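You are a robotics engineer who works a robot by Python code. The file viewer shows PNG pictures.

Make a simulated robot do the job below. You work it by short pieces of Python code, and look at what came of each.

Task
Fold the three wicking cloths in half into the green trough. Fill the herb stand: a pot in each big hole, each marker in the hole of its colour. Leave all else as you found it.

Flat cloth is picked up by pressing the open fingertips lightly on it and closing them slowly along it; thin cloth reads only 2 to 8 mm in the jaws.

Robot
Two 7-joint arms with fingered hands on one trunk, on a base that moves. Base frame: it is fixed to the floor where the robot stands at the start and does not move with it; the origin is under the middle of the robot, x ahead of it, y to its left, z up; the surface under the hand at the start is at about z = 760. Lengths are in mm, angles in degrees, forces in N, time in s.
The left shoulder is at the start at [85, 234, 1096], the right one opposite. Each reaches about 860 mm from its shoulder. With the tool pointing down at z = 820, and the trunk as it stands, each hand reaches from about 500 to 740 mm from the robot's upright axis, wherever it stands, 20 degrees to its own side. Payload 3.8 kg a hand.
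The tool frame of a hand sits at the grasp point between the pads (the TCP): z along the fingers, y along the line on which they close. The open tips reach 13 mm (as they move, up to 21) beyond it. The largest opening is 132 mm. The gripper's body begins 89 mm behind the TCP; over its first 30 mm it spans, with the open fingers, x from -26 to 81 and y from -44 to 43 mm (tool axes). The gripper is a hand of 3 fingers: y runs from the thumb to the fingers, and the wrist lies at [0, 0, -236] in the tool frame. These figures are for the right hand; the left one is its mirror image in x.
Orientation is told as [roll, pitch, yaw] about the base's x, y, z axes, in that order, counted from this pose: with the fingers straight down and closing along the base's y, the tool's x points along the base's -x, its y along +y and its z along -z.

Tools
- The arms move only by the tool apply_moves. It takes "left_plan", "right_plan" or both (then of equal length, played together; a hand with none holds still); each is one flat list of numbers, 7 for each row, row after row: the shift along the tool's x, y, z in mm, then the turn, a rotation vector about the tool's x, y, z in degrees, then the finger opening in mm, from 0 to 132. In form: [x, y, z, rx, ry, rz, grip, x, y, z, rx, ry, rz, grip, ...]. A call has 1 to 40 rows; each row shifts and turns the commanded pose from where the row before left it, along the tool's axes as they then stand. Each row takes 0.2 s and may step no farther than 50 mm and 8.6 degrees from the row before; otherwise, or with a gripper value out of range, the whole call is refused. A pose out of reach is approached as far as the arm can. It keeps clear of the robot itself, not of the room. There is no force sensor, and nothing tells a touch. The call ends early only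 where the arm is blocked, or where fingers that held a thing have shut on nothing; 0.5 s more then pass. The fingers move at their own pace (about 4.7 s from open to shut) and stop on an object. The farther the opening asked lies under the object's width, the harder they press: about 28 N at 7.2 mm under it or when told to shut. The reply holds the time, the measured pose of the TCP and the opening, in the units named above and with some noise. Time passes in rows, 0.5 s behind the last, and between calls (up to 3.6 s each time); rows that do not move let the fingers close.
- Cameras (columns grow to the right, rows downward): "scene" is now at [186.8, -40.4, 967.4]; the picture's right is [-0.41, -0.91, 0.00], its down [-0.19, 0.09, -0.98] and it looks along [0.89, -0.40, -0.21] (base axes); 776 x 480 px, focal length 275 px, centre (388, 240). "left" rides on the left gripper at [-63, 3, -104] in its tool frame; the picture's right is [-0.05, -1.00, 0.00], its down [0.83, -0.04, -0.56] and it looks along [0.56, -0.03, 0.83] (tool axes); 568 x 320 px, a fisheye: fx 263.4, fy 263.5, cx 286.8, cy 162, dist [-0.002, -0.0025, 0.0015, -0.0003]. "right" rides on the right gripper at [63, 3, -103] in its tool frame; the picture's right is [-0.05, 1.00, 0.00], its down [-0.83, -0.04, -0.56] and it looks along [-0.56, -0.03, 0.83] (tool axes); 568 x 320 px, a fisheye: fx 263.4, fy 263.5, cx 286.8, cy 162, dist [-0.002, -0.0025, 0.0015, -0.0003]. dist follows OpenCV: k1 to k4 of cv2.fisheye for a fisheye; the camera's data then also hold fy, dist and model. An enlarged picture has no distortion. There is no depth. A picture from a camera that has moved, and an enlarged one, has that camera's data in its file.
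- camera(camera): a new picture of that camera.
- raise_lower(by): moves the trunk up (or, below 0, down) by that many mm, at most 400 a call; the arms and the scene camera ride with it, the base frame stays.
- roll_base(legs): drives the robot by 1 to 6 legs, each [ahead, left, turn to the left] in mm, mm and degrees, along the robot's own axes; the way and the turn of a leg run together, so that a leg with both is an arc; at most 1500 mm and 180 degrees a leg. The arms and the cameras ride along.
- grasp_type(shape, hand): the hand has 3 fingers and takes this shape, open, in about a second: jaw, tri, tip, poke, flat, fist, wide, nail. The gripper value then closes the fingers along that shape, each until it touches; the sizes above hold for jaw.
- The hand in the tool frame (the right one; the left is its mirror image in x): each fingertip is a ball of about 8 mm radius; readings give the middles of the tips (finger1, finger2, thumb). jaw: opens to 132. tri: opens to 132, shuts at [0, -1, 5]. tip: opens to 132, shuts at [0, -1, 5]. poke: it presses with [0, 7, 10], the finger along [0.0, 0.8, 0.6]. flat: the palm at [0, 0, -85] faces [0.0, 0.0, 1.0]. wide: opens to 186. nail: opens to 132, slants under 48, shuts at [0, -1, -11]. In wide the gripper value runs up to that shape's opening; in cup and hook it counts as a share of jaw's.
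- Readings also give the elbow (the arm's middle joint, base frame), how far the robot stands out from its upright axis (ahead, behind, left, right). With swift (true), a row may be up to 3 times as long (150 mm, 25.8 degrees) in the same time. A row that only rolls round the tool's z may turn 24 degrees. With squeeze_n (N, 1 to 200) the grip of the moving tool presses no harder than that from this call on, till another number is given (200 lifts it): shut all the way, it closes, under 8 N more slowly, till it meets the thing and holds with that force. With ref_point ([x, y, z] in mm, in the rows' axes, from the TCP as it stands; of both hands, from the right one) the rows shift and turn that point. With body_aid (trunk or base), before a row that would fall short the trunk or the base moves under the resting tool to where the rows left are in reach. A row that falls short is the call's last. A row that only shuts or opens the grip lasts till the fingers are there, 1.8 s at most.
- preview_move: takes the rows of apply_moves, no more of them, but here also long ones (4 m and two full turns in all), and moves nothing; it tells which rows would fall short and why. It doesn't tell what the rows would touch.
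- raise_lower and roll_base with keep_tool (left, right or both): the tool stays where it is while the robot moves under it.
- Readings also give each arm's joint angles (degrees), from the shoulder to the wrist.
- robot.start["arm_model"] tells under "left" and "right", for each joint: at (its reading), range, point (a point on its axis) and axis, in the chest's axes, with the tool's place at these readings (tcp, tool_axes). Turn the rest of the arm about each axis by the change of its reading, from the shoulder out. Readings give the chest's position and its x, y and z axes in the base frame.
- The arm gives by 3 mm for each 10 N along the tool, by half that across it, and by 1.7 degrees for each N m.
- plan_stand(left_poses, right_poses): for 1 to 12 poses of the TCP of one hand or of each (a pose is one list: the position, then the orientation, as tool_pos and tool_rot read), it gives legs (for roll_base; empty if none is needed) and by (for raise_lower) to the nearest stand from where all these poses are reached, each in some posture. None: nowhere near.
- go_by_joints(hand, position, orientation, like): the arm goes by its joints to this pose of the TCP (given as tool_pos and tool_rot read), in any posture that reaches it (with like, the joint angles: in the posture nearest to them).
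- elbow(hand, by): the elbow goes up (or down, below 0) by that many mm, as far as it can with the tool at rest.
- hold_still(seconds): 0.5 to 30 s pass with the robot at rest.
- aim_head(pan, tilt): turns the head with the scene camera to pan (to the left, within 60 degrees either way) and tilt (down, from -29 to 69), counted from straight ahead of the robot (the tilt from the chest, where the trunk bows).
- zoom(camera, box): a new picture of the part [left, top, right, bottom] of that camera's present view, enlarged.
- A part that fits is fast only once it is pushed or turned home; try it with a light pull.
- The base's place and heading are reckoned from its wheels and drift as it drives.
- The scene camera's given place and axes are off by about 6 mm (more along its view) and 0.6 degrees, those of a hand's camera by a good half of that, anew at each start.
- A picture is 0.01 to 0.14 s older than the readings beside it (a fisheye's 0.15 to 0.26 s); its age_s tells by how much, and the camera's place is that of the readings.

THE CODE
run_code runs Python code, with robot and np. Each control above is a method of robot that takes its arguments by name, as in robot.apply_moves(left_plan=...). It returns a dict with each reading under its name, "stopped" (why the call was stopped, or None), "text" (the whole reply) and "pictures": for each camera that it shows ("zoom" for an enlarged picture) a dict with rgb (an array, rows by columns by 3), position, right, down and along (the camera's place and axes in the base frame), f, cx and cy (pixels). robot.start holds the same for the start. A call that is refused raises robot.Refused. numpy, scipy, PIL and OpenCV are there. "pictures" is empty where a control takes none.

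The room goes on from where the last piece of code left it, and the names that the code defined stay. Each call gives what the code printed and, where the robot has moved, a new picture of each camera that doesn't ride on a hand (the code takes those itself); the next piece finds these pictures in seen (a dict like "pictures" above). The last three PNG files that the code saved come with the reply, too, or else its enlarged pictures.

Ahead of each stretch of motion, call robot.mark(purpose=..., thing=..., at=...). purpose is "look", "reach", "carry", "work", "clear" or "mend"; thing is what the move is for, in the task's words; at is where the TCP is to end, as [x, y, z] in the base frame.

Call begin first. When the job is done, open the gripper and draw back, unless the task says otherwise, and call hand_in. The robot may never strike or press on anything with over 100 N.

Request:
begin()

```text
The code runs in /workdir/runs/start0.
time: 0.0
left_tool_pos: [437.0, -59.7, 965.5]
left_tool_rot: [-0.1, -0.1, 0.4]
left_gripper_width: 131.9
left_shape: jaw
left_fingertips: [[-12.1, 73.8, 5.2], [11.7, 73.7, 4.9], [0.2, -74.8, 4.1]]
left_joint angles: [122.8, 32.2, -67.6, 93.0, -79.8, 98.0, -0.5]
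left_elbow: [403.0, 233.8, 1153.9]
right_tool_pos: [324.2, -476.1, 971.3]
right_tool_rot: [0.0, 0.5, -0.1]
right_gripper_width: 131.9
right_shape: jaw
right_fingertips: [[12.2, 74.3, 4.8], [-12.0, 74.1, 5.3], [0.4, -74.8, 4.6]]
right_joint angles: [-48.6, 93.6, 86.0, 114.6, -73.3, 97.9, 111.5]
right_elbow: [42.1, -557.0, 1161.0]
trunk travel left (down, up): [-385.0, 96.0]
robot x, y, heading: [2.2, -1.5, 0.0]
stands out: [520.0, 280.0, 310.0, 630.0]
chest position: [38.3, 0.1, 1084.8]
chest axes: [[0.9014, 0.0, -0.433], [0.0, 1.0, 0.0], [0.433, 0.0, 0.9014]]
head pan, tilt: [-24.1, 12.1]
at 0 s; pictures: scene
```

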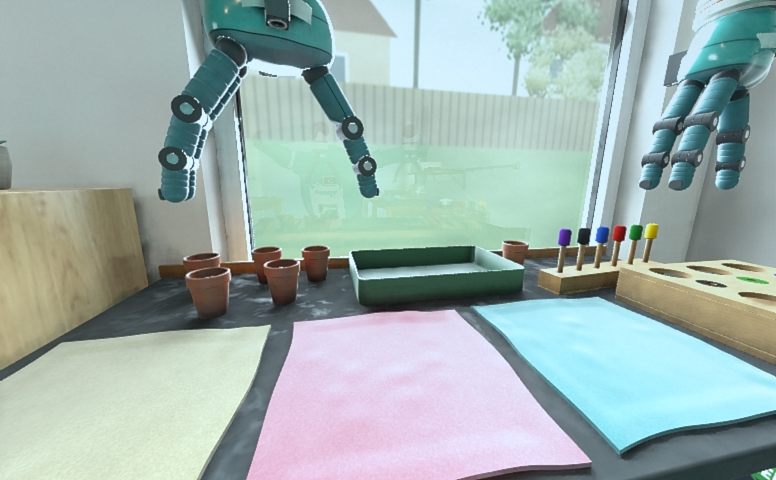

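```python
import json, pprint
from PIL import Image
s=robot.start
for k,v in s.items():
    if k not in('pictures','text'): pprint.pprint((k,v))
print({k:v for k,v in s['pictures']['scene'].items() if k!='rgb'})
def save(p,name,scale=1):
    im=Image.fromarray(p['rgb'])
    if scale!=1: im=im.resize((int(im.width*scale),int(im.height*scale)),Image.LANCZOS)
    im.save(name)
P={}
for c in ['left','right','scene']:
    r=robot.camera(camera=c)
    P[c]=r['pictures'][c]
    save(P[c],c+'.png',2)
    print({k:v for k,v in P[c].items() if k!='rgb'})
```

```text
('stopped', None)
('time', 0.0)
('left_tool_pos', [437.0, -59.7, 965.5])
('left_tool_rot', [-0.1, -0.1, 0.4])
('left_gripper_width', 131.9)
('left_shape', 'jaw')
('left_fingertips', [[-12.1, 73.8, 5.2], [11.7, 73.7, 4.9], [0.2, -74.8, 4.1]])
('left_joint angles', [122.8, 32.2, -67.6, 93.0, -79.8, 98.0, -0.5])
('left_elbow', [403.0, 233.8, 1153.9])
('right_tool_pos', [324.2, -476.1, 971.3])
('right_tool_rot', [0.0, 0.5, -0.1])
('right_gripper_width', 131.9)
('right_shape', 'jaw')
('right_fingertips', [[12.2, 74.3, 4.8], [-12.0, 74.1, 5.3], [0.4, -74.8, 4.6]])
('right_joint angles', [-48.6, 93.6, 86.0, 114.6, -73.3, 97.9, 111.5])
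('right_elbow', [42.1, -557.0, 1161.0])
('trunk travel left (down, up)', [-385.0, 96.0])
('robot x, y, heading', [2.2, -1.5, 0.0])
('stands out', [520.0, 280.0, 310.0, 630.0])
('chest position', [38.3, 0.1, 1084.8])
('chest axes', [[0.9014, 0.0, -0.433], [0.0, 1.0, 0.0], [0.433, 0.0, 0.9014]])
('head pan, tilt', [-24.1, 12.1])
('arm_model',
 {'left': {'at': [122.78, 32.17, -67.65, 93.04, -79.84, 98.01, -0.52],
           'axis': [[0.0, -0.9553, -0.2955],
                    [-0.5415, -0.2485, 0.8032],
                    [-0.8121, -0.0924, -0.5761],
                    [0.5835, -0.1369, -0.8005],
                    [0.0479, 0.9898, -0.1343],
                    [0.9009, 0.0152, 0.4337],
                    [-0.4338, 0.0025, 0.901]],
           'point': [[20.0, 173.9, 0.0],
                     [37.1, 233.6, 30.0],
                     [115.7, 242.6, 85.8],
                     [298.8, 234.2, 220.7],
                     [318.3, 141.2, 250.7],
                     [308.6, -59.1, 277.9],
                     [332.4, -59.3, 228.4]],
           'range': [[-66.0, 170.0],
                     [-23.0, 147.0],
                     [-147.0, 147.0],
                     [2.0, 144.0],
                     [-164.0, 164.0],
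                     [-115.0, 115.0],
                     [-172.0, 172.0]],
           'slides': [False, False, False, False, False, False, False],
           'tcp': [411.1, -59.7, 65.0],
           'tool_axes': [[-0.901, -0.0062, -0.4337],
                         [-0.0045, 1.0, -0.0049],
                         [0.4338, -0.0025, -0.901]]},
  'right': {'at': [-48.56, 93.56, 85.98, 114.64, -73.34, 97.87, 111.48],
            'axis': [[0.0, -0.9553, 0.2955],
                     [-0.6618, 0.2215, 0.7162],
                     [-0.1766, -0.9745, 0.1383],
                     [-0.6092, 0.2185, 0.7623],
                     [0.7764, 0.3604, 0.517],
                     [-0.3296, 0.9314, -0.1543],
                     [0.4258, 0.0008, -0.9048]],
            'point': [[20.0, -173.9, 0.0],
                      [4.7, -240.9, 6.6],
                      [-12.4, -335.1, 20.0],
                      [-29.4, -556.6, 69.9],
                      [49.4, -549.1, 130.6],
                      [206.5, -476.1, 235.2],
                      [229.9, -476.1, 185.5]],
            'range': [[-66.0, 170.0],
                      [-23.0, 147.0],
                      [-147.0, 147.0],
                      [2.0, 144.0],
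                      [-164.0, 164.0],
                      [-115.0, 115.0],
                      [-172.0, 172.0]],
            'slides': [False, False, False, False, False, False, False],
            'tcp': [307.1, -475.9, 21.4],
            'tool_axes': [[-0.9048, 0.0024, -0.4258],
                          [0.0018, 1.0, 0.0017],
                          [0.4258, 0.0008, -0.9048]]}})
{'position': array([186.8, -40.4, 967.4]), 'right': array([-0.4075, -0.9132,  0.    ]), 'down': array([-0.1907,  0.0851, -0.9779]), 'along': array([ 0.8931, -0.3985, -0.2089]), 'f': 275.3, 'cx': 388.0, 'cy': 240.0, 'age_s': 0.114}
{'position': array([ 500.1,  -56.3, 1069.1]), 'right': array([ 0.058 , -0.9983,  0.0017]), 'down': array([-0.8302, -0.0473,  0.5555]), 'along': array([-0.5545, -0.0336, -0.8315]), 'f': 263.4, 'cx': 286.8, 'cy': 162.0, 'fy': 263.5, 'dist': array([-0.002 , -0.0025,  0.0015, -0.0003]), 'model': 'fisheye', 'age_s': 0.168}
{'position': array([ 261.8, -472.3, 1075.4]), 'right': array([5.470e-02, 9.985e-01, 9.000e-04]), 'down': array([ 0.8355, -0.0463,  0.5476]), 'along': array([ 0.5468, -0.0292, -0.8368]), 'f': 263.4, 'cx': 286.8, 'cy': 162.0, 'fy': 263.5, 'dist': array([-0.002 , -0.0025,  0.0015, -0.0003]), 'model': 'fisheye', 'age_s': 0.23}
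{'position': array([186.8, -40.4, 967.4]), 'right': array([-0.4075, -0.9132,  0.    ]), 'down': array([-0.1907,  0.0851, -0.9779]), 'along': array([ 0.8931, -0.3985, -0.2089]), 'f': 275.3, 'cx': 388.0, 'cy': 240.0, 'age_s': 0.114}
at 0 s; pictures: left.png, right.png, scene.png
```

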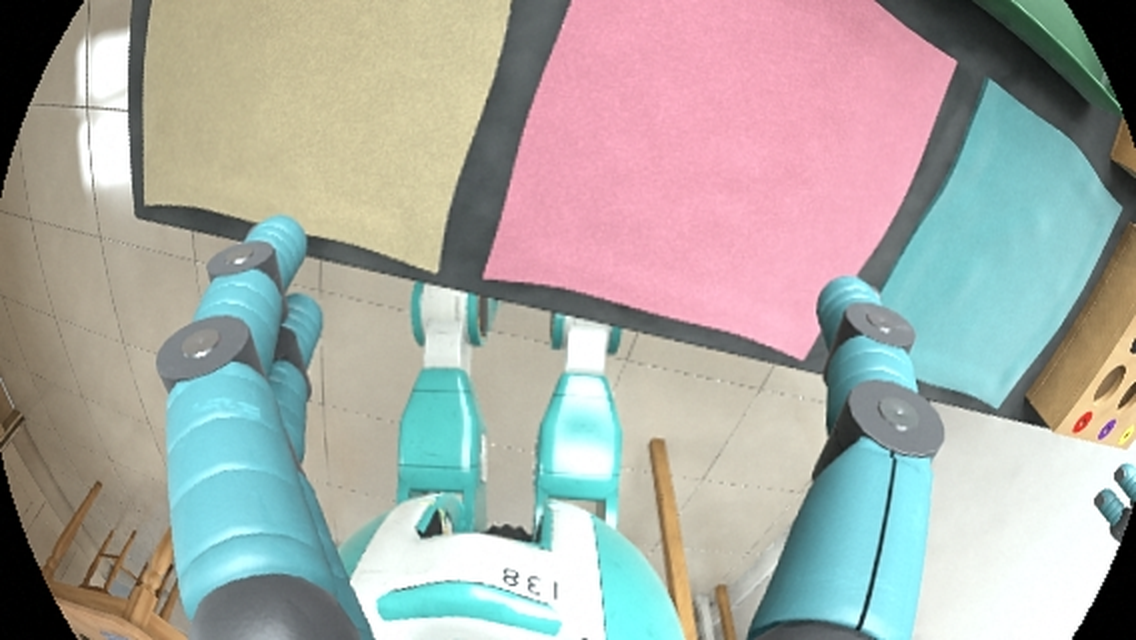

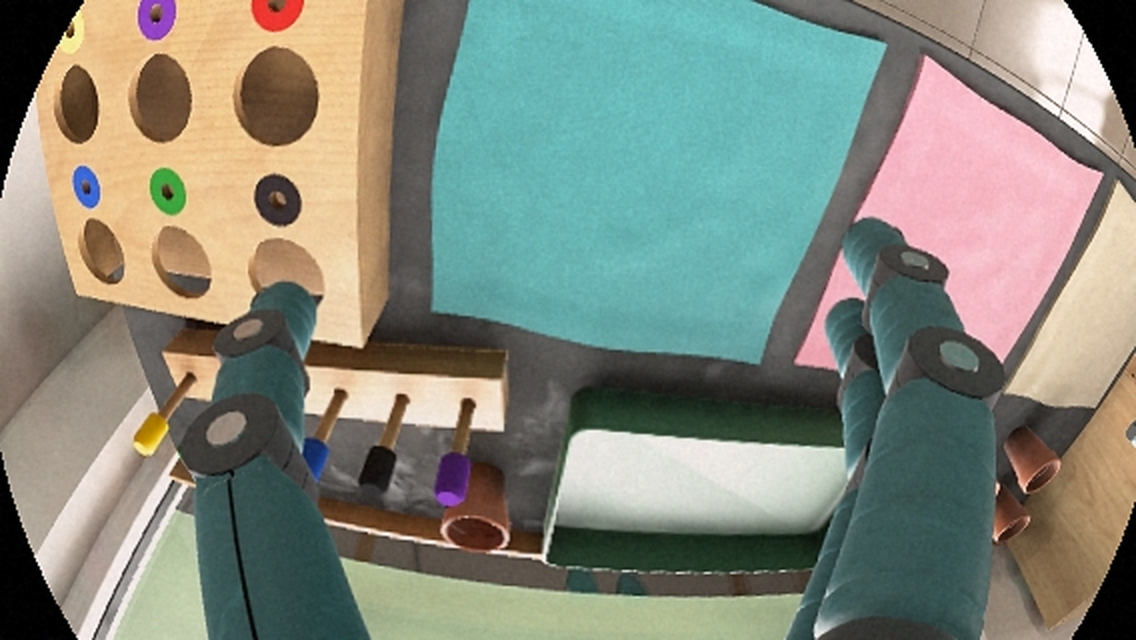

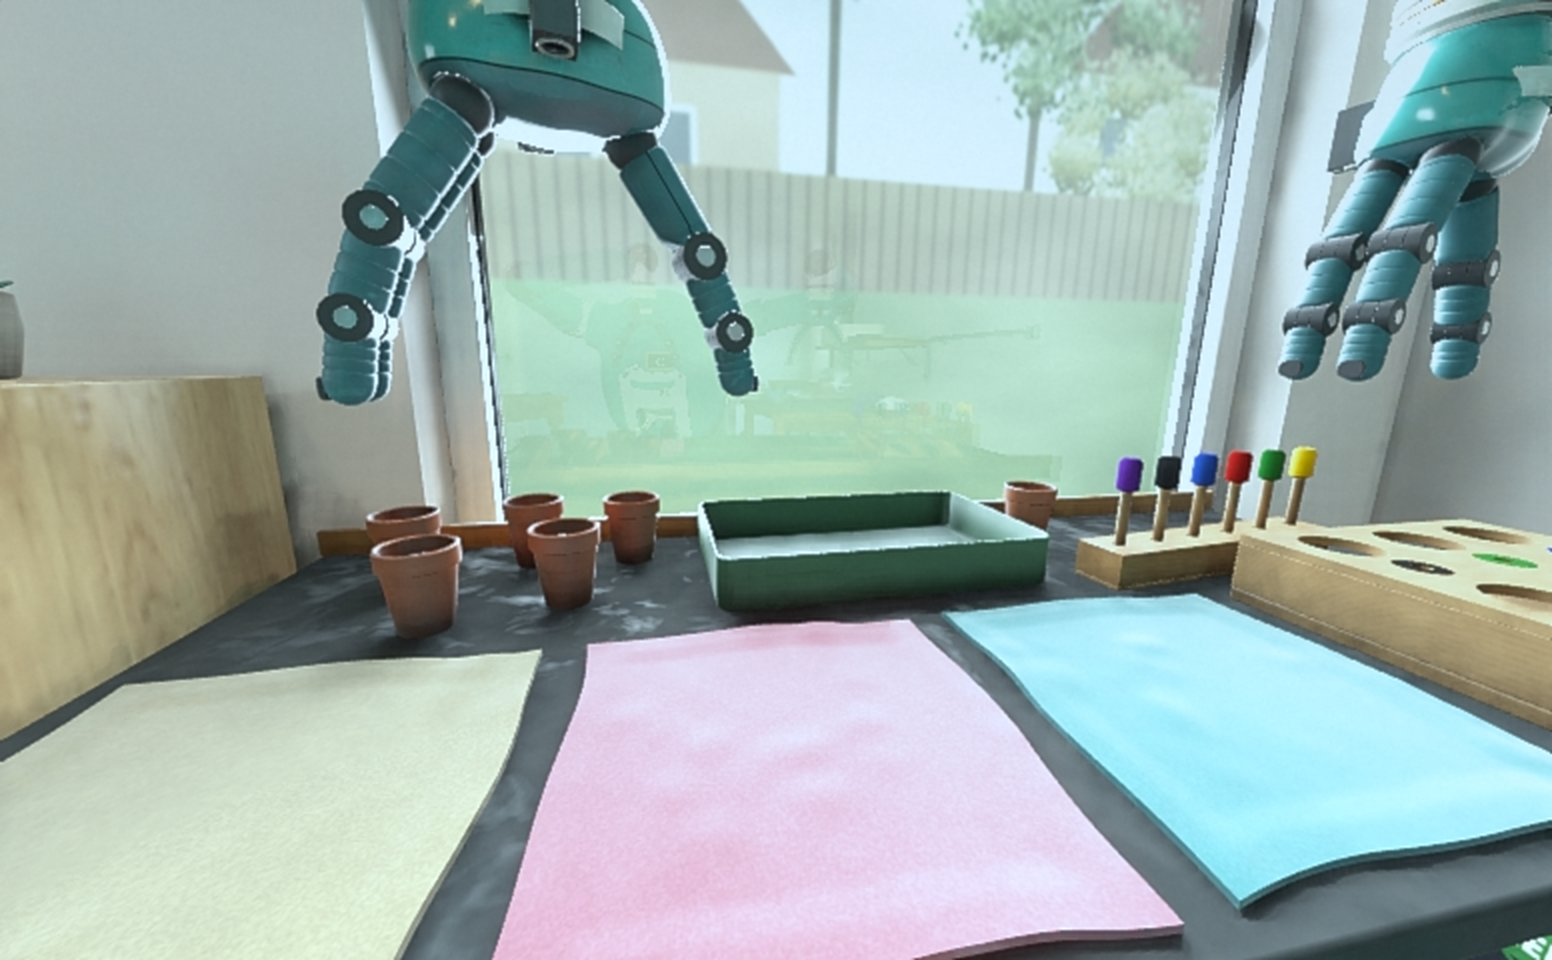

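```python
import cv2
from scipy.spatial.transform import Rotation as Rot
def ray(p,u,v):
    fy=p.get('fy',p['f'])
    x=(u-p['cx'])/p['f']; y=(v-p['cy'])/fy
    if p.get('model')=='fisheye':
        td=np.hypot(x,y); k=p['dist']; t=td
        for _ in range(10):
            t=td/(1+k[0]*t**2+k[1]*t**4+k[2]*t**6+k[3]*t**8)
        if td<1e-9: d=np.array([0,0,1.])
        else: d=np.array([x/td*np.sin(t),y/td*np.sin(t),np.cos(t)])
    else: d=np.array([x,y,1.])
    w=d[0]*np.array(p['right'])+d[1]*np.array(p['down'])+d[2]*np.array(p['along'])
    return w/np.linalg.norm(w)
def proj(p,X):
    X=np.asarray(X,float); D=X-np.array(p['position'])
    x=D@np.array(p['right']); y=D@np.array(p['down']); z=D@np.array(p['along'])
    fy=p.get('fy',p['f'])
    if p.get('model')=='fisheye':
        r=np.hypot(x,y)+1e-12; t=np.arctan2(r,z); k=p['dist']
        td=t*(1+k[0]*t**2+k[1]*t**4+k[2]*t**6+k[3]*t**8)
        return np.stack([p['cx']+p['f']*td*x/r,p['cy']+fy*td*y/r],-1)
    z=np.where(z>1,z,np.nan)
    return np.stack([p['cx']+p['f']*x/z,p['cy']+fy*y/z],-1)
def onz(p,u,v,z):
    d=ray(p,u,v); o=np.array(p['position']); return o+d*(z-o[2])/d[2]
def tri(obs):
    A=np.zeros((3,3));b=np.zeros(3)
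    for p,u,v in obs:
        d=ray(p,u,v);M=np.eye(3)-np.outer(d,d);A+=M;b+=M@np.array(p['position'])
    X=np.linalg.solve(A,b)
    return X,[np.round(proj(p,X)-[u,v],1) for p,u,v in obs]
def ortho(p,z,x0=100,x1=900,y0=-900,y1=400,res=1.0,grid=50):
    # up = +x, left = +y
    xs=np.arange(x1,x0,-res); ys=np.arange(y1,y0,-res)
    G=np.stack([np.repeat(xs[:,None],len(ys),1),np.repeat(ys[None,:],len(xs),0),np.full((len(xs),len(ys)),z)],-1)
    uv=np.nan_to_num(proj(p,G),nan=-10).astype(np.float32)
    im=cv2.remap(p['rgb'],uv[...,0],uv[...,1],cv2.INTER_CUBIC)
    im=np.ascontiguousarray(im)
    if grid:
        ov=im.copy()
        for x in range(int(np.ceil(x0/grid)*grid),int(x1),grid):
            r=int(round((x1-x)/res)); cv2.line(ov,(0,r),(im.shape[1],r),(255,255,0),1)
        for y in range(int(np.ceil(y0/grid)*grid),int(y1),grid):
            c=int(round((y1-y)/res)); cv2.line(ov,(c,0),(c,im.shape[0]),(255,255,0),1)
        im=cv2.addWeighted(ov,0.35,im,0.65,0)
        for x in range(int(np.ceil(x0/grid)*grid),int(x1),grid):
            r=int(round((x1-x)/res)); cv2.putText(im,str(x),(2,r-2),0,0.4,(255,0,0),1)
        for y in range(int(np.ceil(y0/grid)*grid),int(y1),grid):
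            c=int(round((y1-y)/res)); cv2.putText(im,str(y),(c+1,12),0,0.4,(255,0,0),1)
    return im
P0=dict(P)
for c in P0: Image.fromarray(ortho(P0[c],760,x0=50,x1=950)).save('o_'+c+'.png')
```

```text
at 0 s; pictures: o_left.png, o_right.png, o_scene.png
```

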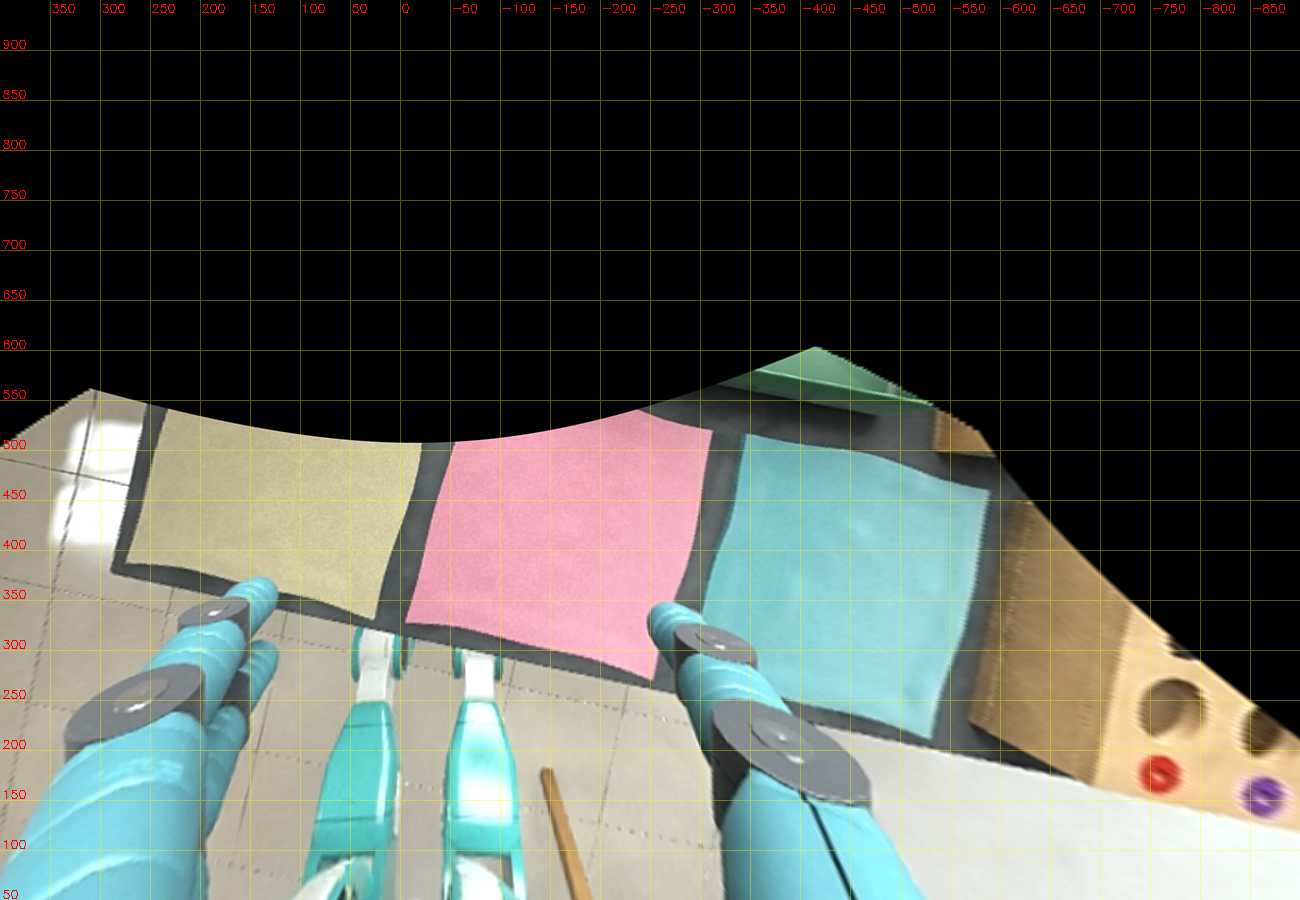

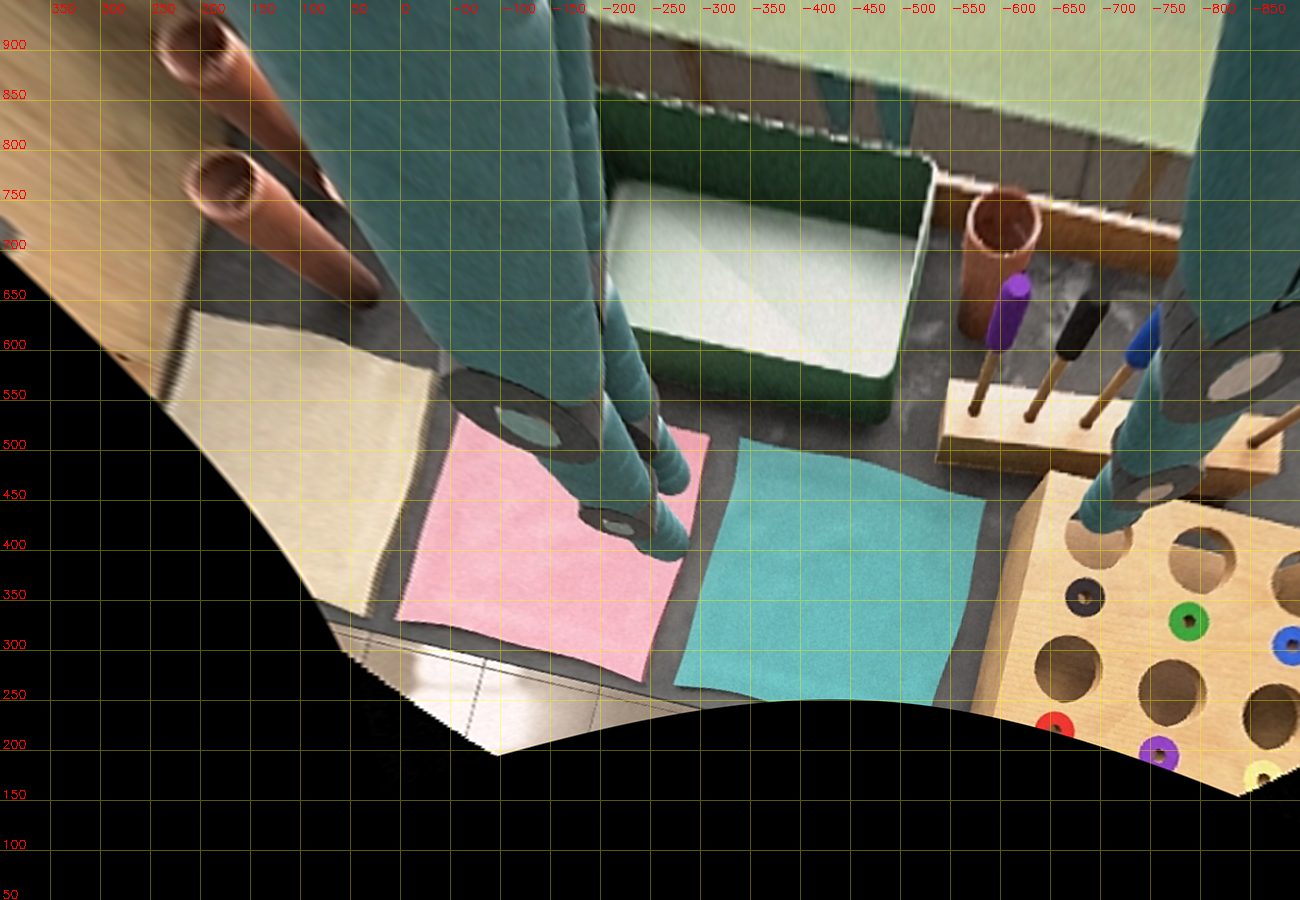

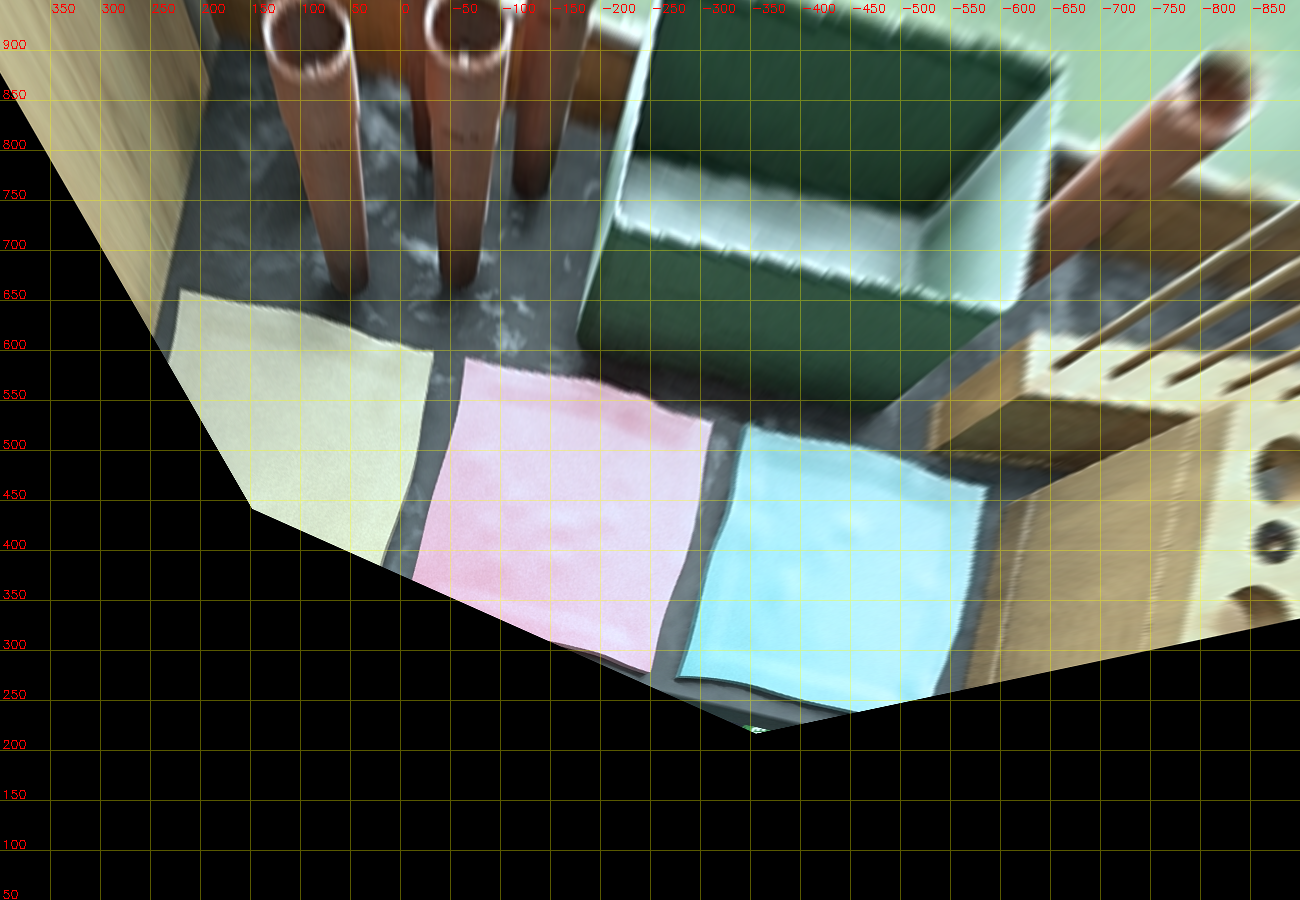

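```python
robot.mark(purpose="look",thing="herb stand",at=[324,-476,971])
r=robot.aim_head(pan=-58,tilt=28)
print(r['text'])
S1=r['pictures']['scene'] if r['pictures'] else robot.camera(camera='scene')['pictures']['scene']
print({k:v for k,v in S1.items() if k!='rgb'})
save(S1,'s1.png',2)
```

```text
time: 1.2
left_tool_pos: [437.0, -59.7, 965.5]
left_tool_rot: [-0.1, 0.0, 0.4]
left_gripper_width: 131.9
left_shape: jaw
left_fingertips: [[-12.1, 73.8, 5.2], [11.7, 73.7, 4.9], [0.2, -74.8, 4.1]]
left_joint angles: [122.8, 32.2, -67.6, 93.0, -79.8, 98.0, -0.5]
left_elbow: [403.0, 233.8, 1153.9]
right_tool_pos: [324.3, -476.1, 971.3]
right_tool_rot: [0.0, 0.5, -0.1]
right_gripper_width: 131.9
right_shape: jaw
right_fingertips: [[12.2, 74.3, 4.8], [-12.0, 74.1, 5.3], [0.4, -74.8, 4.6]]
right_joint angles: [-48.6, 93.6, 86.0, 114.6, -73.3, 97.9, 111.5]
right_elbow: [42.1, -557.0, 1161.0]
trunk travel left (down, up): [-385.0, 96.0]
robot x, y, heading: [2.2, -1.5, 0.0]
stands out: [520.0, 280.0, 310.0, 630.0]
chest position: [38.3, 0.1, 1084.8]
chest axes: [[0.9014, 0.0, -0.433], [0.0, 1.0, 0.0], [0.433, 0.0, 0.9014]]
head pan, tilt: [-45.8, 28.0]
cut short: leg 1
{'position': array([163.6, -69.1, 940.1]), 'right': array([-0.7166, -0.6975,  0.    ]), 'down': array([-0.327 ,  0.336 , -0.8833]), 'along': array([ 0.6161, -0.633 , -0.4688]), 'f': 275.3, 'cx': 388.0, 'cy': 240.0, 'age_s': 0.099}
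at 1 s; pictures: scene, s1.png
```

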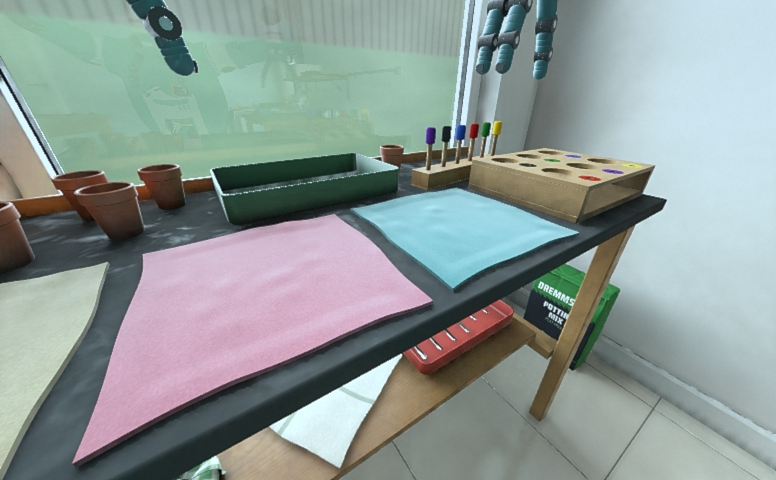

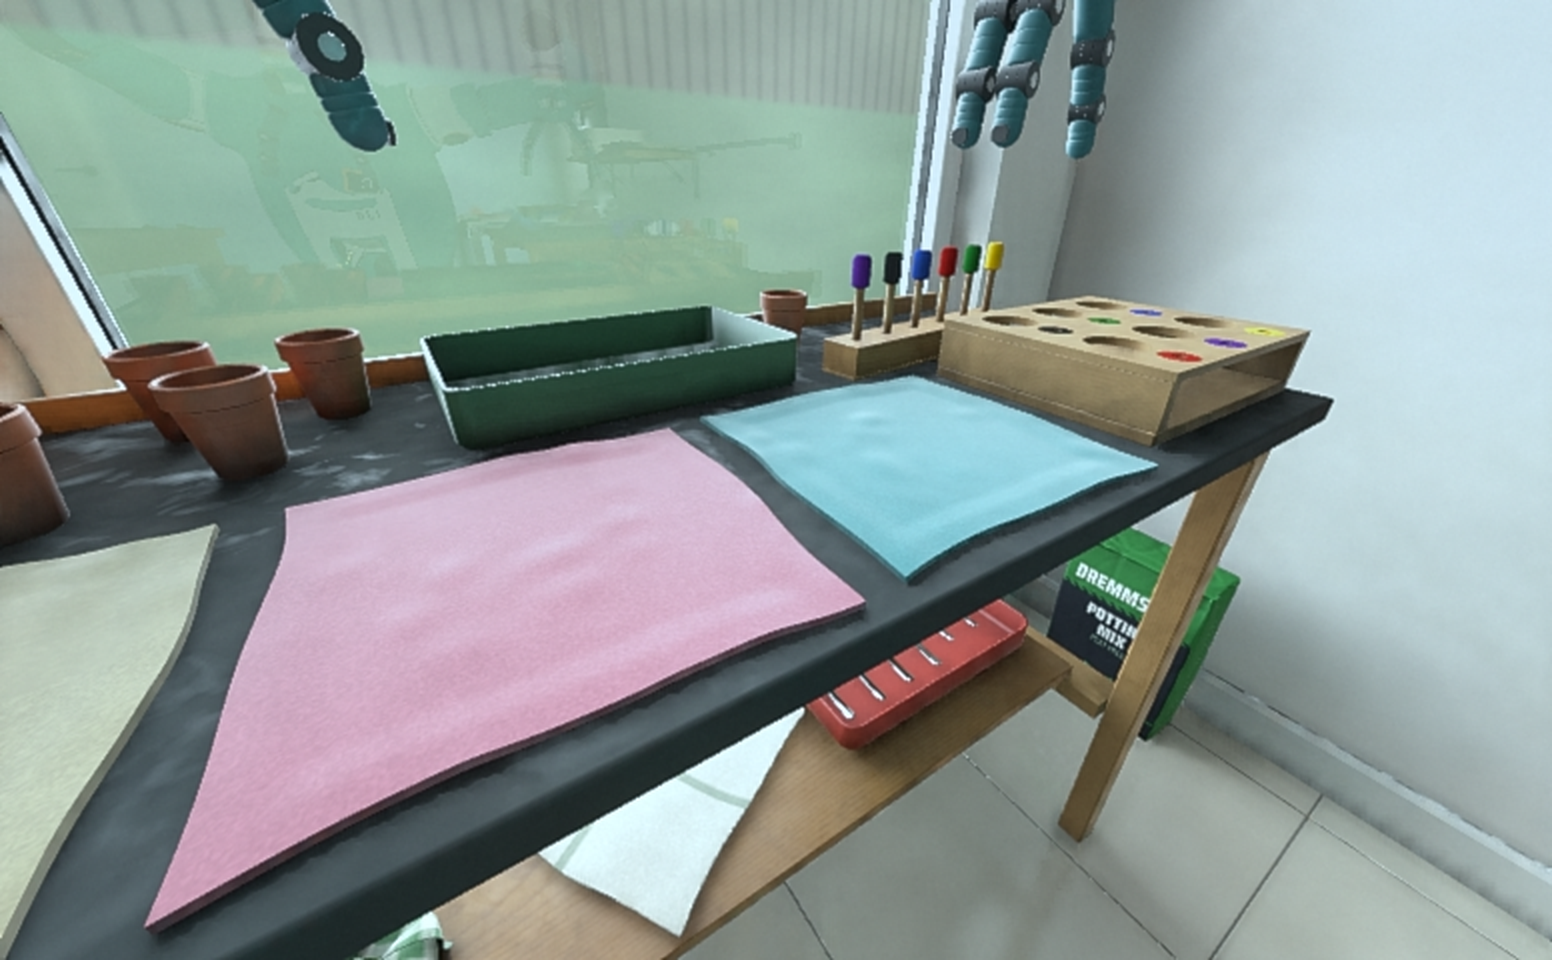

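```python
def zoom(cam,box,name=None):
    z=robot.zoom(camera=cam,box=list(map(float,box)))['pictures']['zoom']
    if name: save(z,name)
    return z
Z1=zoom('scene',[200,120,420,256],'z1.png')
Z2=zoom('scene',[400,105,530,200],'z2.png')
Z3=zoom('scene',[460,120,670,250],'z3.png')
for z in (Z1,Z2,Z3): print(z['rgb'].shape,{k:v for k,v in z.items() if k!='rgb'})
```

```text
(480, 776, 3) {'position': array([163.6, -69.1, 940.1]), 'right': array([-0.7166, -0.6975,  0.    ]), 'down': array([-0.327 ,  0.336 , -0.8833]), 'along': array([ 0.6161, -0.633 , -0.4688]), 'f': 970.9, 'cx': 663.1, 'cy': 423.4, 'age_s': 0.099}
(480, 776, 3) {'position': array([163.6, -69.1, 940.1]), 'right': array([-0.7166, -0.6975,  0.    ]), 'down': array([-0.327 ,  0.336 , -0.8833]), 'along': array([ 0.6161, -0.633 , -0.4688]), 'f': 1390.8, 'cx': -1.1, 'cy': 682.1, 'age_s': 0.099}
(480, 776, 3) {'position': array([163.6, -69.1, 940.1]), 'right': array([-0.7166, -0.6975,  0.    ]), 'down': array([-0.327 ,  0.336 , -0.8833]), 'along': array([ 0.6161, -0.633 , -0.4688]), 'f': 1016.3, 'cx': -265.5, 'cy': 443.1, 'age_s': 0.099}
at 1 s; pictures: z1.png, z2.png, z3.png
```

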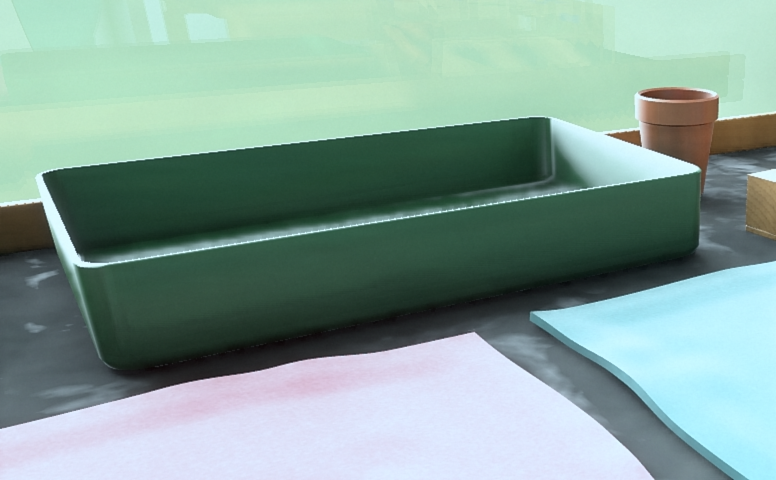

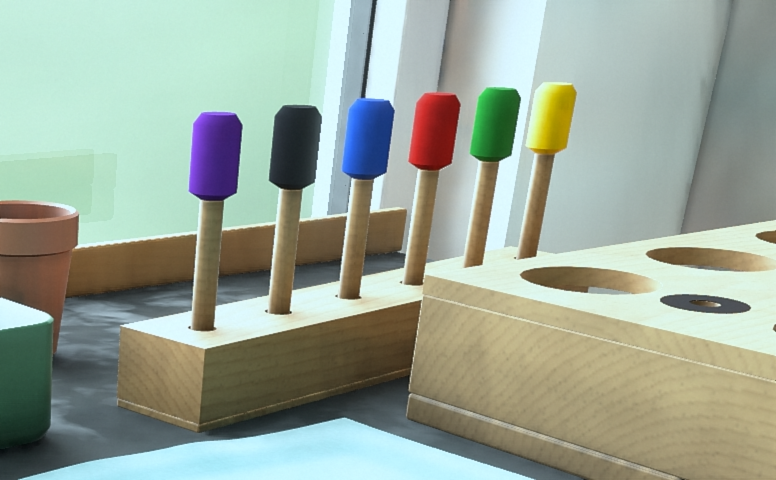

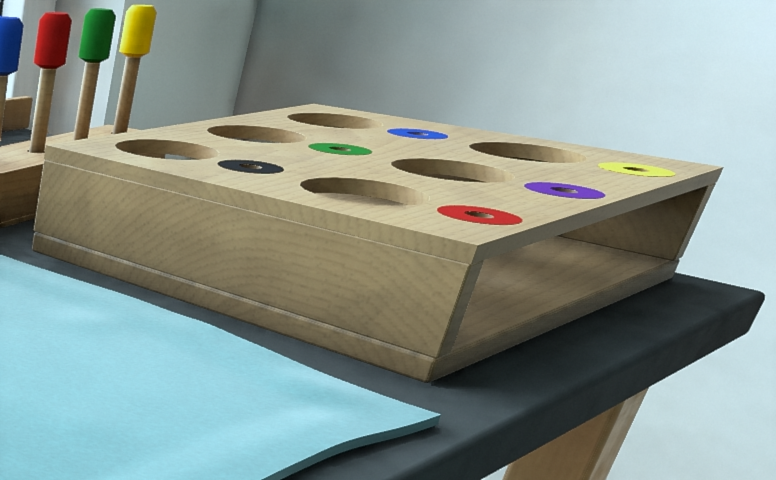

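```python
np.set_printoptions(precision=1,suppress=True,linewidth=150)
R0,L0,S0=P0['right'],P0['left'],P0['scene']
def h2(p,u,v): return (p,u/2-0.25,v/2-0.25)
pts={
'pink_nl':[h2(R0,1104,173),h2(L0,483,277),h2(S1,147,928)],
'pink_nr':[h2(R0,923,55),h2(L0,806,360),h2(S1,864,603),h2(S0,1183,925)],
'pink_fr':[h2(R0,795,362),h2(L0,958,63),h2(S1,670,429),h2(S0,910,619)],
'cyan_nl':[h2(R0,886,44),h2(S1,908,576),h2(S0,1241,903)],
'cyan_fl':[h2(R0,762,364),h2(L0,989,79),h2(S1,702,418),h2(S0,942,613)],
'cyan_fr':[h2(R0,432,311),h2(L0,1121,208),h2(S1,913,376),h2(S0,1197,594)],
'cyan_nr':[h2(L0,997,408),h2(S1,1158,464)],
'black':[h2(R0,278,199),(Z3,250,166),h2(S0,1423,568)],
'green':[h2(R0,167,190),(Z3,340,148),h2(S0,1505,560)],
'blue':[h2(R0,86,187),(Z3,417,133)],
'red':[h2(R0,278,6),(Z3,480,214),h2(L0,1082,421)],
'purple':[h2(R0,157,15),(Z3,565,190),h2(L0,1107,430)],
'yellow':[h2(R0,73,33),(Z3,637,169)],
'mp_base':[h2(R0,468,404),(Z2,203,328),h2(S0,1120,544)],
'mk_base':[h2(R0,402,400),(Z2,279,312),h2(S0,1158,540)],
'mb_base':[h2(R0,341,395),(Z2,349,297),h2(S0,1195,535)],
'my_base':[h2(R0,191,378),(Z2,526,257),h2(S0,1291,523)],
'mp_top':[h2(R0,451,497),(Z2,218,114),h2(S0,1131,459)],
'pot6_top':[h2(R0,476,531),(Z1,677,94),h2(S0,1031,486)],
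}
for k,o in pts.items():
    X,e=tri(o); print(k,X,e)
```

```text
pink_nl [331.2  -6.1 768.1] [array([-0.4,  1.3]), array([-0.4,  1.5]), array([1.1, 2.5])]
pink_nr [ 274.2 -246.6  765.6] [array([-0.5,  3.9]), array([-2.8,  0.2]), array([3., 0.]), array([ 4.4, -0.3])]
pink_fr [ 517.1 -308.1  764.2] [array([0.5, 3.3]), array([-1.1,  0.7]), array([0.4, 1.1]), array([1.4, 0.8])]
cyan_nl [ 269.9 -275.2  765.3] [array([0.8, 3.2]), array([1.2, 2.1]), array([4.5, 0.8])]
cyan_fl [ 514.4 -338.5  765.9] [array([0.1, 2.8]), array([-1.3,  0.7]), array([-0.1,  1.1]), array([1.5, 0.1])]
cyan_fr [ 457.8 -584.7  760.1] [array([1.1, 4.2]), array([-0.5,  0.2]), array([1. , 0.9]), array([1.7, 0.6])]
cyan_nr [ 215.5 -523.7  762.5] [array([-0.2, -0.3]), array([ 0.5, -0.5])]
black [ 342.4 -643.6  817.5] [array([2.3, 5.1]), array([6. , 3.2]), array([3.6, 0.2])]
green [ 323.3 -728.5  817.4] [array([2.7, 5.2]), array([6.9, 1.9]), array([4.6, 0.2])]
blue [ 302.4 -811.9  818.3] [array([2. , 3.3]), array([11.7, -0.6])]
red [ 235.5 -621.3  818.4] [array([-0.4,  5.5]), array([6.5, 0.1]), array([-1.2,  1.1])]
purple [ 215.7 -706.3  818.7] [array([-0.2,  6.1]), array([ 9.8, -2.6]), array([-1.6,  0.8])]
yellow [ 195.7 -783.8  819.2] [array([1.6, 2.5]), array([11.4, -2.4])]
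mp_base [ 519.2 -562.7  791.5] [array([1.4, 3.4]), array([2.8, 5. ]), array([1.8, 0.8])]
mk_base [ 514.7 -614.1  790.5] [array([1.3, 3.2]), array([3. , 4.8]), array([1.7, 0.6])]
mb_base [ 508.9 -664.7  790.7] [array([1.3, 3.1]), array([3.9, 3.5]), array([1.4, 0.7])]
my_base [ 493.7 -818.6  789.5] [array([1.6, 3.6]), array([4.8, 3.8]), array([2.2, 0.6])]
mp_top [ 519.6 -561.5  877.3] [array([1.2, 3. ]), array([0.2, 6.2]), array([1.6, 0.4])]
pot6_top [ 639.9 -574.2  823.9] [array([1.5, 3.8]), array([2. , 5.3]), array([1.5, 0.9])]
at 1 s; pictures: none, as the robot has not moved
```

```python
from scipy.optimize import least_squares
def camR(p): return np.stack([p['right'],p['down'],p['along']],1).astype(float)
def corr(p,m):
    q=dict(p); R=camR(p)
    q['position']=np.array(p['position'])+R@m[:3]
    R2=R@Rot.from_rotvec(np.radians(m[3:6])).as_matrix()
    q['right'],q['down'],q['along']=R2.T
    return q
for p in (S0,S1,Z1,Z2,Z3): p['cam']='scene'
R0['cam']='right'; L0['cam']='left'
def bundle(pts,zgroups={}):
    names=list(pts); X0=np.array([tri(pts[k])[0] for k in names])
    cams=['scene','left','right']
    sig={'scene':[4,4,7,.5,.5,.5],'left':[3.5,3.5,3.5,.45,.45,.45],'right':[3.5,3.5,3.5,.45,.45,.45]}
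    def f(x):
        M={c:x[6*i:6*i+6] for i,c in enumerate(cams)}; X=x[18:].reshape(-1,3)
        r=[M[c]/sig[c] for c in cams]
        for k,Xi in zip(names,X):
            for p,u,v in pts[k]:
                s=0.6 if p['f']<300 else 1.5
                r.append((proj(corr(p,M[p['cam']]),Xi)-[u,v])/s)
        for g,(ks,sg) in zgroups.items():
            z=np.array([X[names.index(k),2] for k in ks]); r.append((z-z.mean())/sg)
        return np.concatenate(r)
    o=least_squares(f,np.concatenate([np.zeros(18),X0.ravel()]),loss='soft_l1')
    M={c:o.x[6*i:6*i+6] for i,c in enumerate(cams)}
    return M,dict(zip(names,o.x[18:].reshape(-1,3))),o
zg={'c':([k for k in pts if k[:4] in('pink','cyan')],1.0),'s':(['black','green','blue','red','purple','yellow'],0.2),'r':(['mp_base','mk_base','mb_base','my_base'],0.2)}
MC,XP,o=bundle(pts,zg)
for c in MC: print(c,np.round(MC[c],2).tolist())
for k in XP: print(k,XP[k],[np.round(proj(corr(p,MC[p['cam']]),XP[k])-[u,v],1) for p,u,v in pts[k]])
Z4=zoom('scene',[0,130,220,290],'z4.png'); Z4['cam']='scene'
Z5=zoom('right',[20,0,240,180],'z5.png'); Z5['cam']='right'
Z6=zoom('right',[50,150,300,300],'z6.png'); Z6['cam']='right'
```

```text
scene [3.56, 1.56, -1.69, 0.01, 0.27, -0.36]
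left [-0.5, 1.42, 3.04, 0.17, 0.06, 0.48]
right [-1.68, 2.22, 1.63, -0.23, -0.11, -0.4]
pink_nl [330.7  -6.8 763.7] [array([-0.2,  0. ]), array([0.1, 0. ]), array([-0.1,  0. ])]
pink_nr [ 271.8 -249.3  763.6] [array([0. , 0.2]), array([-1.2, -0.3]), array([ 0.9, -0.3]), array([-0.1,  0. ])]
pink_fr [ 515.  -312.   763.4] [array([0.1, 0.6]), array([0.2, 0.2]), array([ 0.1, -0. ]), array([-0.1,  0.5])]
cyan_nl [ 268.2 -280.   763.4] [array([ 0. , -0.5]), array([-0.5,  0.8]), array([ 0.2, -0.6])]
cyan_fl [ 512.2 -342.6  764.9] [array([-0.5, -0.2]), array([-0.1,  0. ]), array([-0.4,  0.3]), array([ 0., -0.])]
cyan_fr [ 453.9 -586.7  762.9] [array([ 0.2, -0.1]), array([0.5, 0.1]), array([ 0.3, -0.2]), array([-0.1, -0. ])]
cyan_nr [ 210.1 -524.   763.6] [array([0.2, 0.2]), array([-0.1,  0.1])]
black [ 340.2 -647.1  819.5] [array([0.1, 0.2]), array([1. , 0.8]), array([-0. , -0.3])]
green [ 321.6 -732.6  819.5] [array([0.4, 0.8]), array([0.9, 0.4]), array([ 0.2, -0.1])]
blue [ 302.9 -817.6  819.5] [array([0.4, 0.4]), array([ 1.3, -0.4])]
red [ 233.2 -623.3  819.6] [array([-0.3, -0.8]), array([-2.1,  0.8]), array([0.2, 0.1])]
purple [ 213.4 -708.1  819.6] [array([0.1, 0.1]), array([ 0.5, -0.1]), array([-0.4, -0.5])]
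yellow [ 194.9 -792.   819.5] [array([-0.3, -0.5]), array([-0.9, -0.3])]
mp_base [ 516.2 -565.7  793.3] [array([-0.1,  0.1]), array([-0.2, -0. ]), array([0.1, 0.4])]
mk_base [ 511.1 -616.1  793.3] [array([-0. , -0.2]), array([-0.1, -0.8]), array([-0.1,  0. ])]
mb_base [ 505.5 -666.4  793.3] [array([-0.2, -0.5]), array([ 0., -1.]), array([-0.6,  0.3])]
my_base [ 490.  -818.9  793.3] [array([-0., -0.]), array([ 0.3, -0.3]), array([-0.2,  0.2])]
mp_top [ 515.2 -562.9  879.9] [array([-0.1, -0.2]), array([-1. , -0.1]), array([ 0.4, -0.2])]
pot6_top [ 636.2 -576.4  826.3] [array([0.2, 1.5]), array([0.6, 0.8]), array([0.2, 0.3])]
at 1 s; pictures: z4.png, z5.png, z6.png
```

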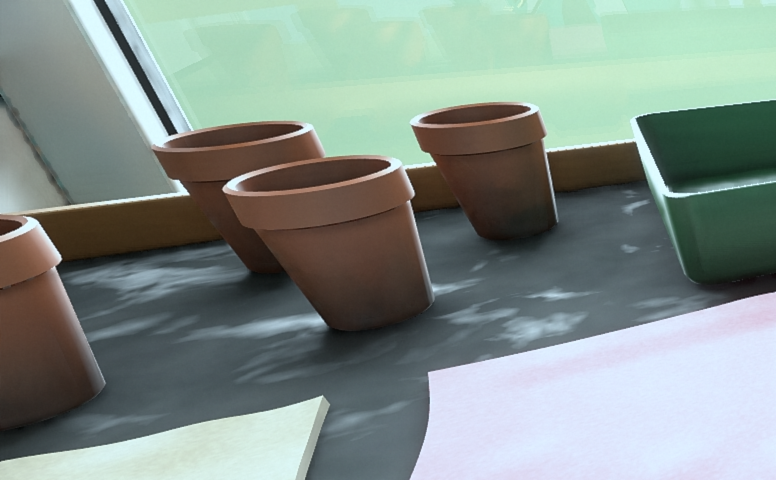

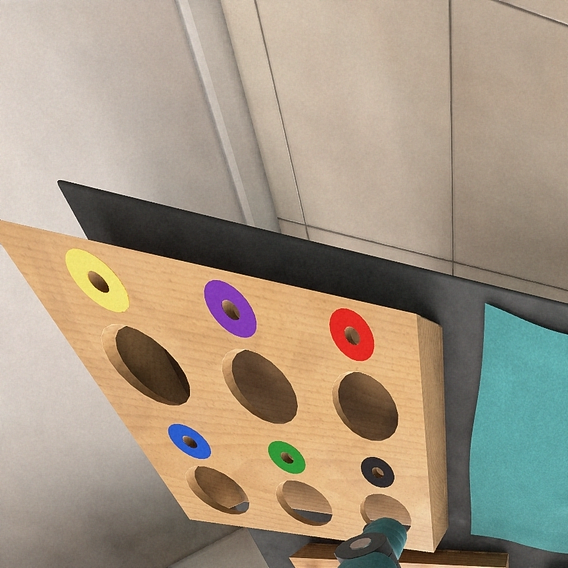

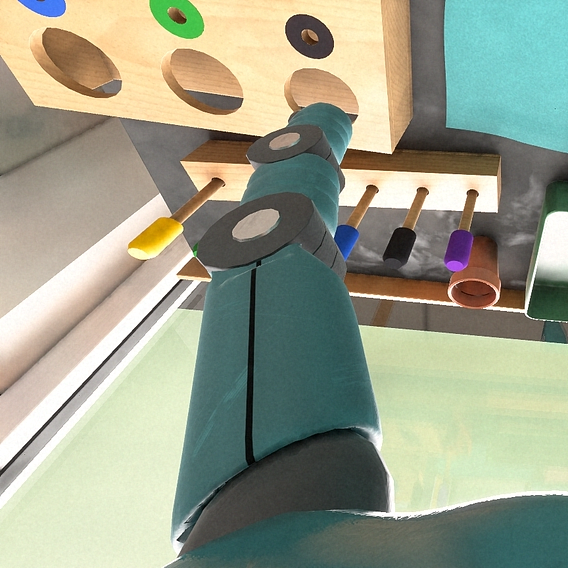

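```python
robot.mark(purpose="look",thing="yellow cloth and pots",at=[437,-60,965])
r=robot.aim_head(pan=12,tilt=24)
print(r['head pan, tilt'],r['stopped'])
S2=robot.camera(camera='scene')['pictures']['scene']; S2['cam']='scene'
print({k:v for k,v in S2.items() if k!='rgb'})
save(S2,'s2.png',2)
```

```text
[12.0, 23.9] None
{'position': array([192. ,  20.2, 947. ]), 'right': array([ 0.2, -1. ,  0. ]), 'down': array([-0.4, -0.1, -0.9]), 'along': array([ 0.9,  0.2, -0.4]), 'f': 275.3, 'cx': 388.0, 'cy': 240.0, 'age_s': 0.104, 'cam': 'scene'}
at 3 s; pictures: scene, s2.png
```

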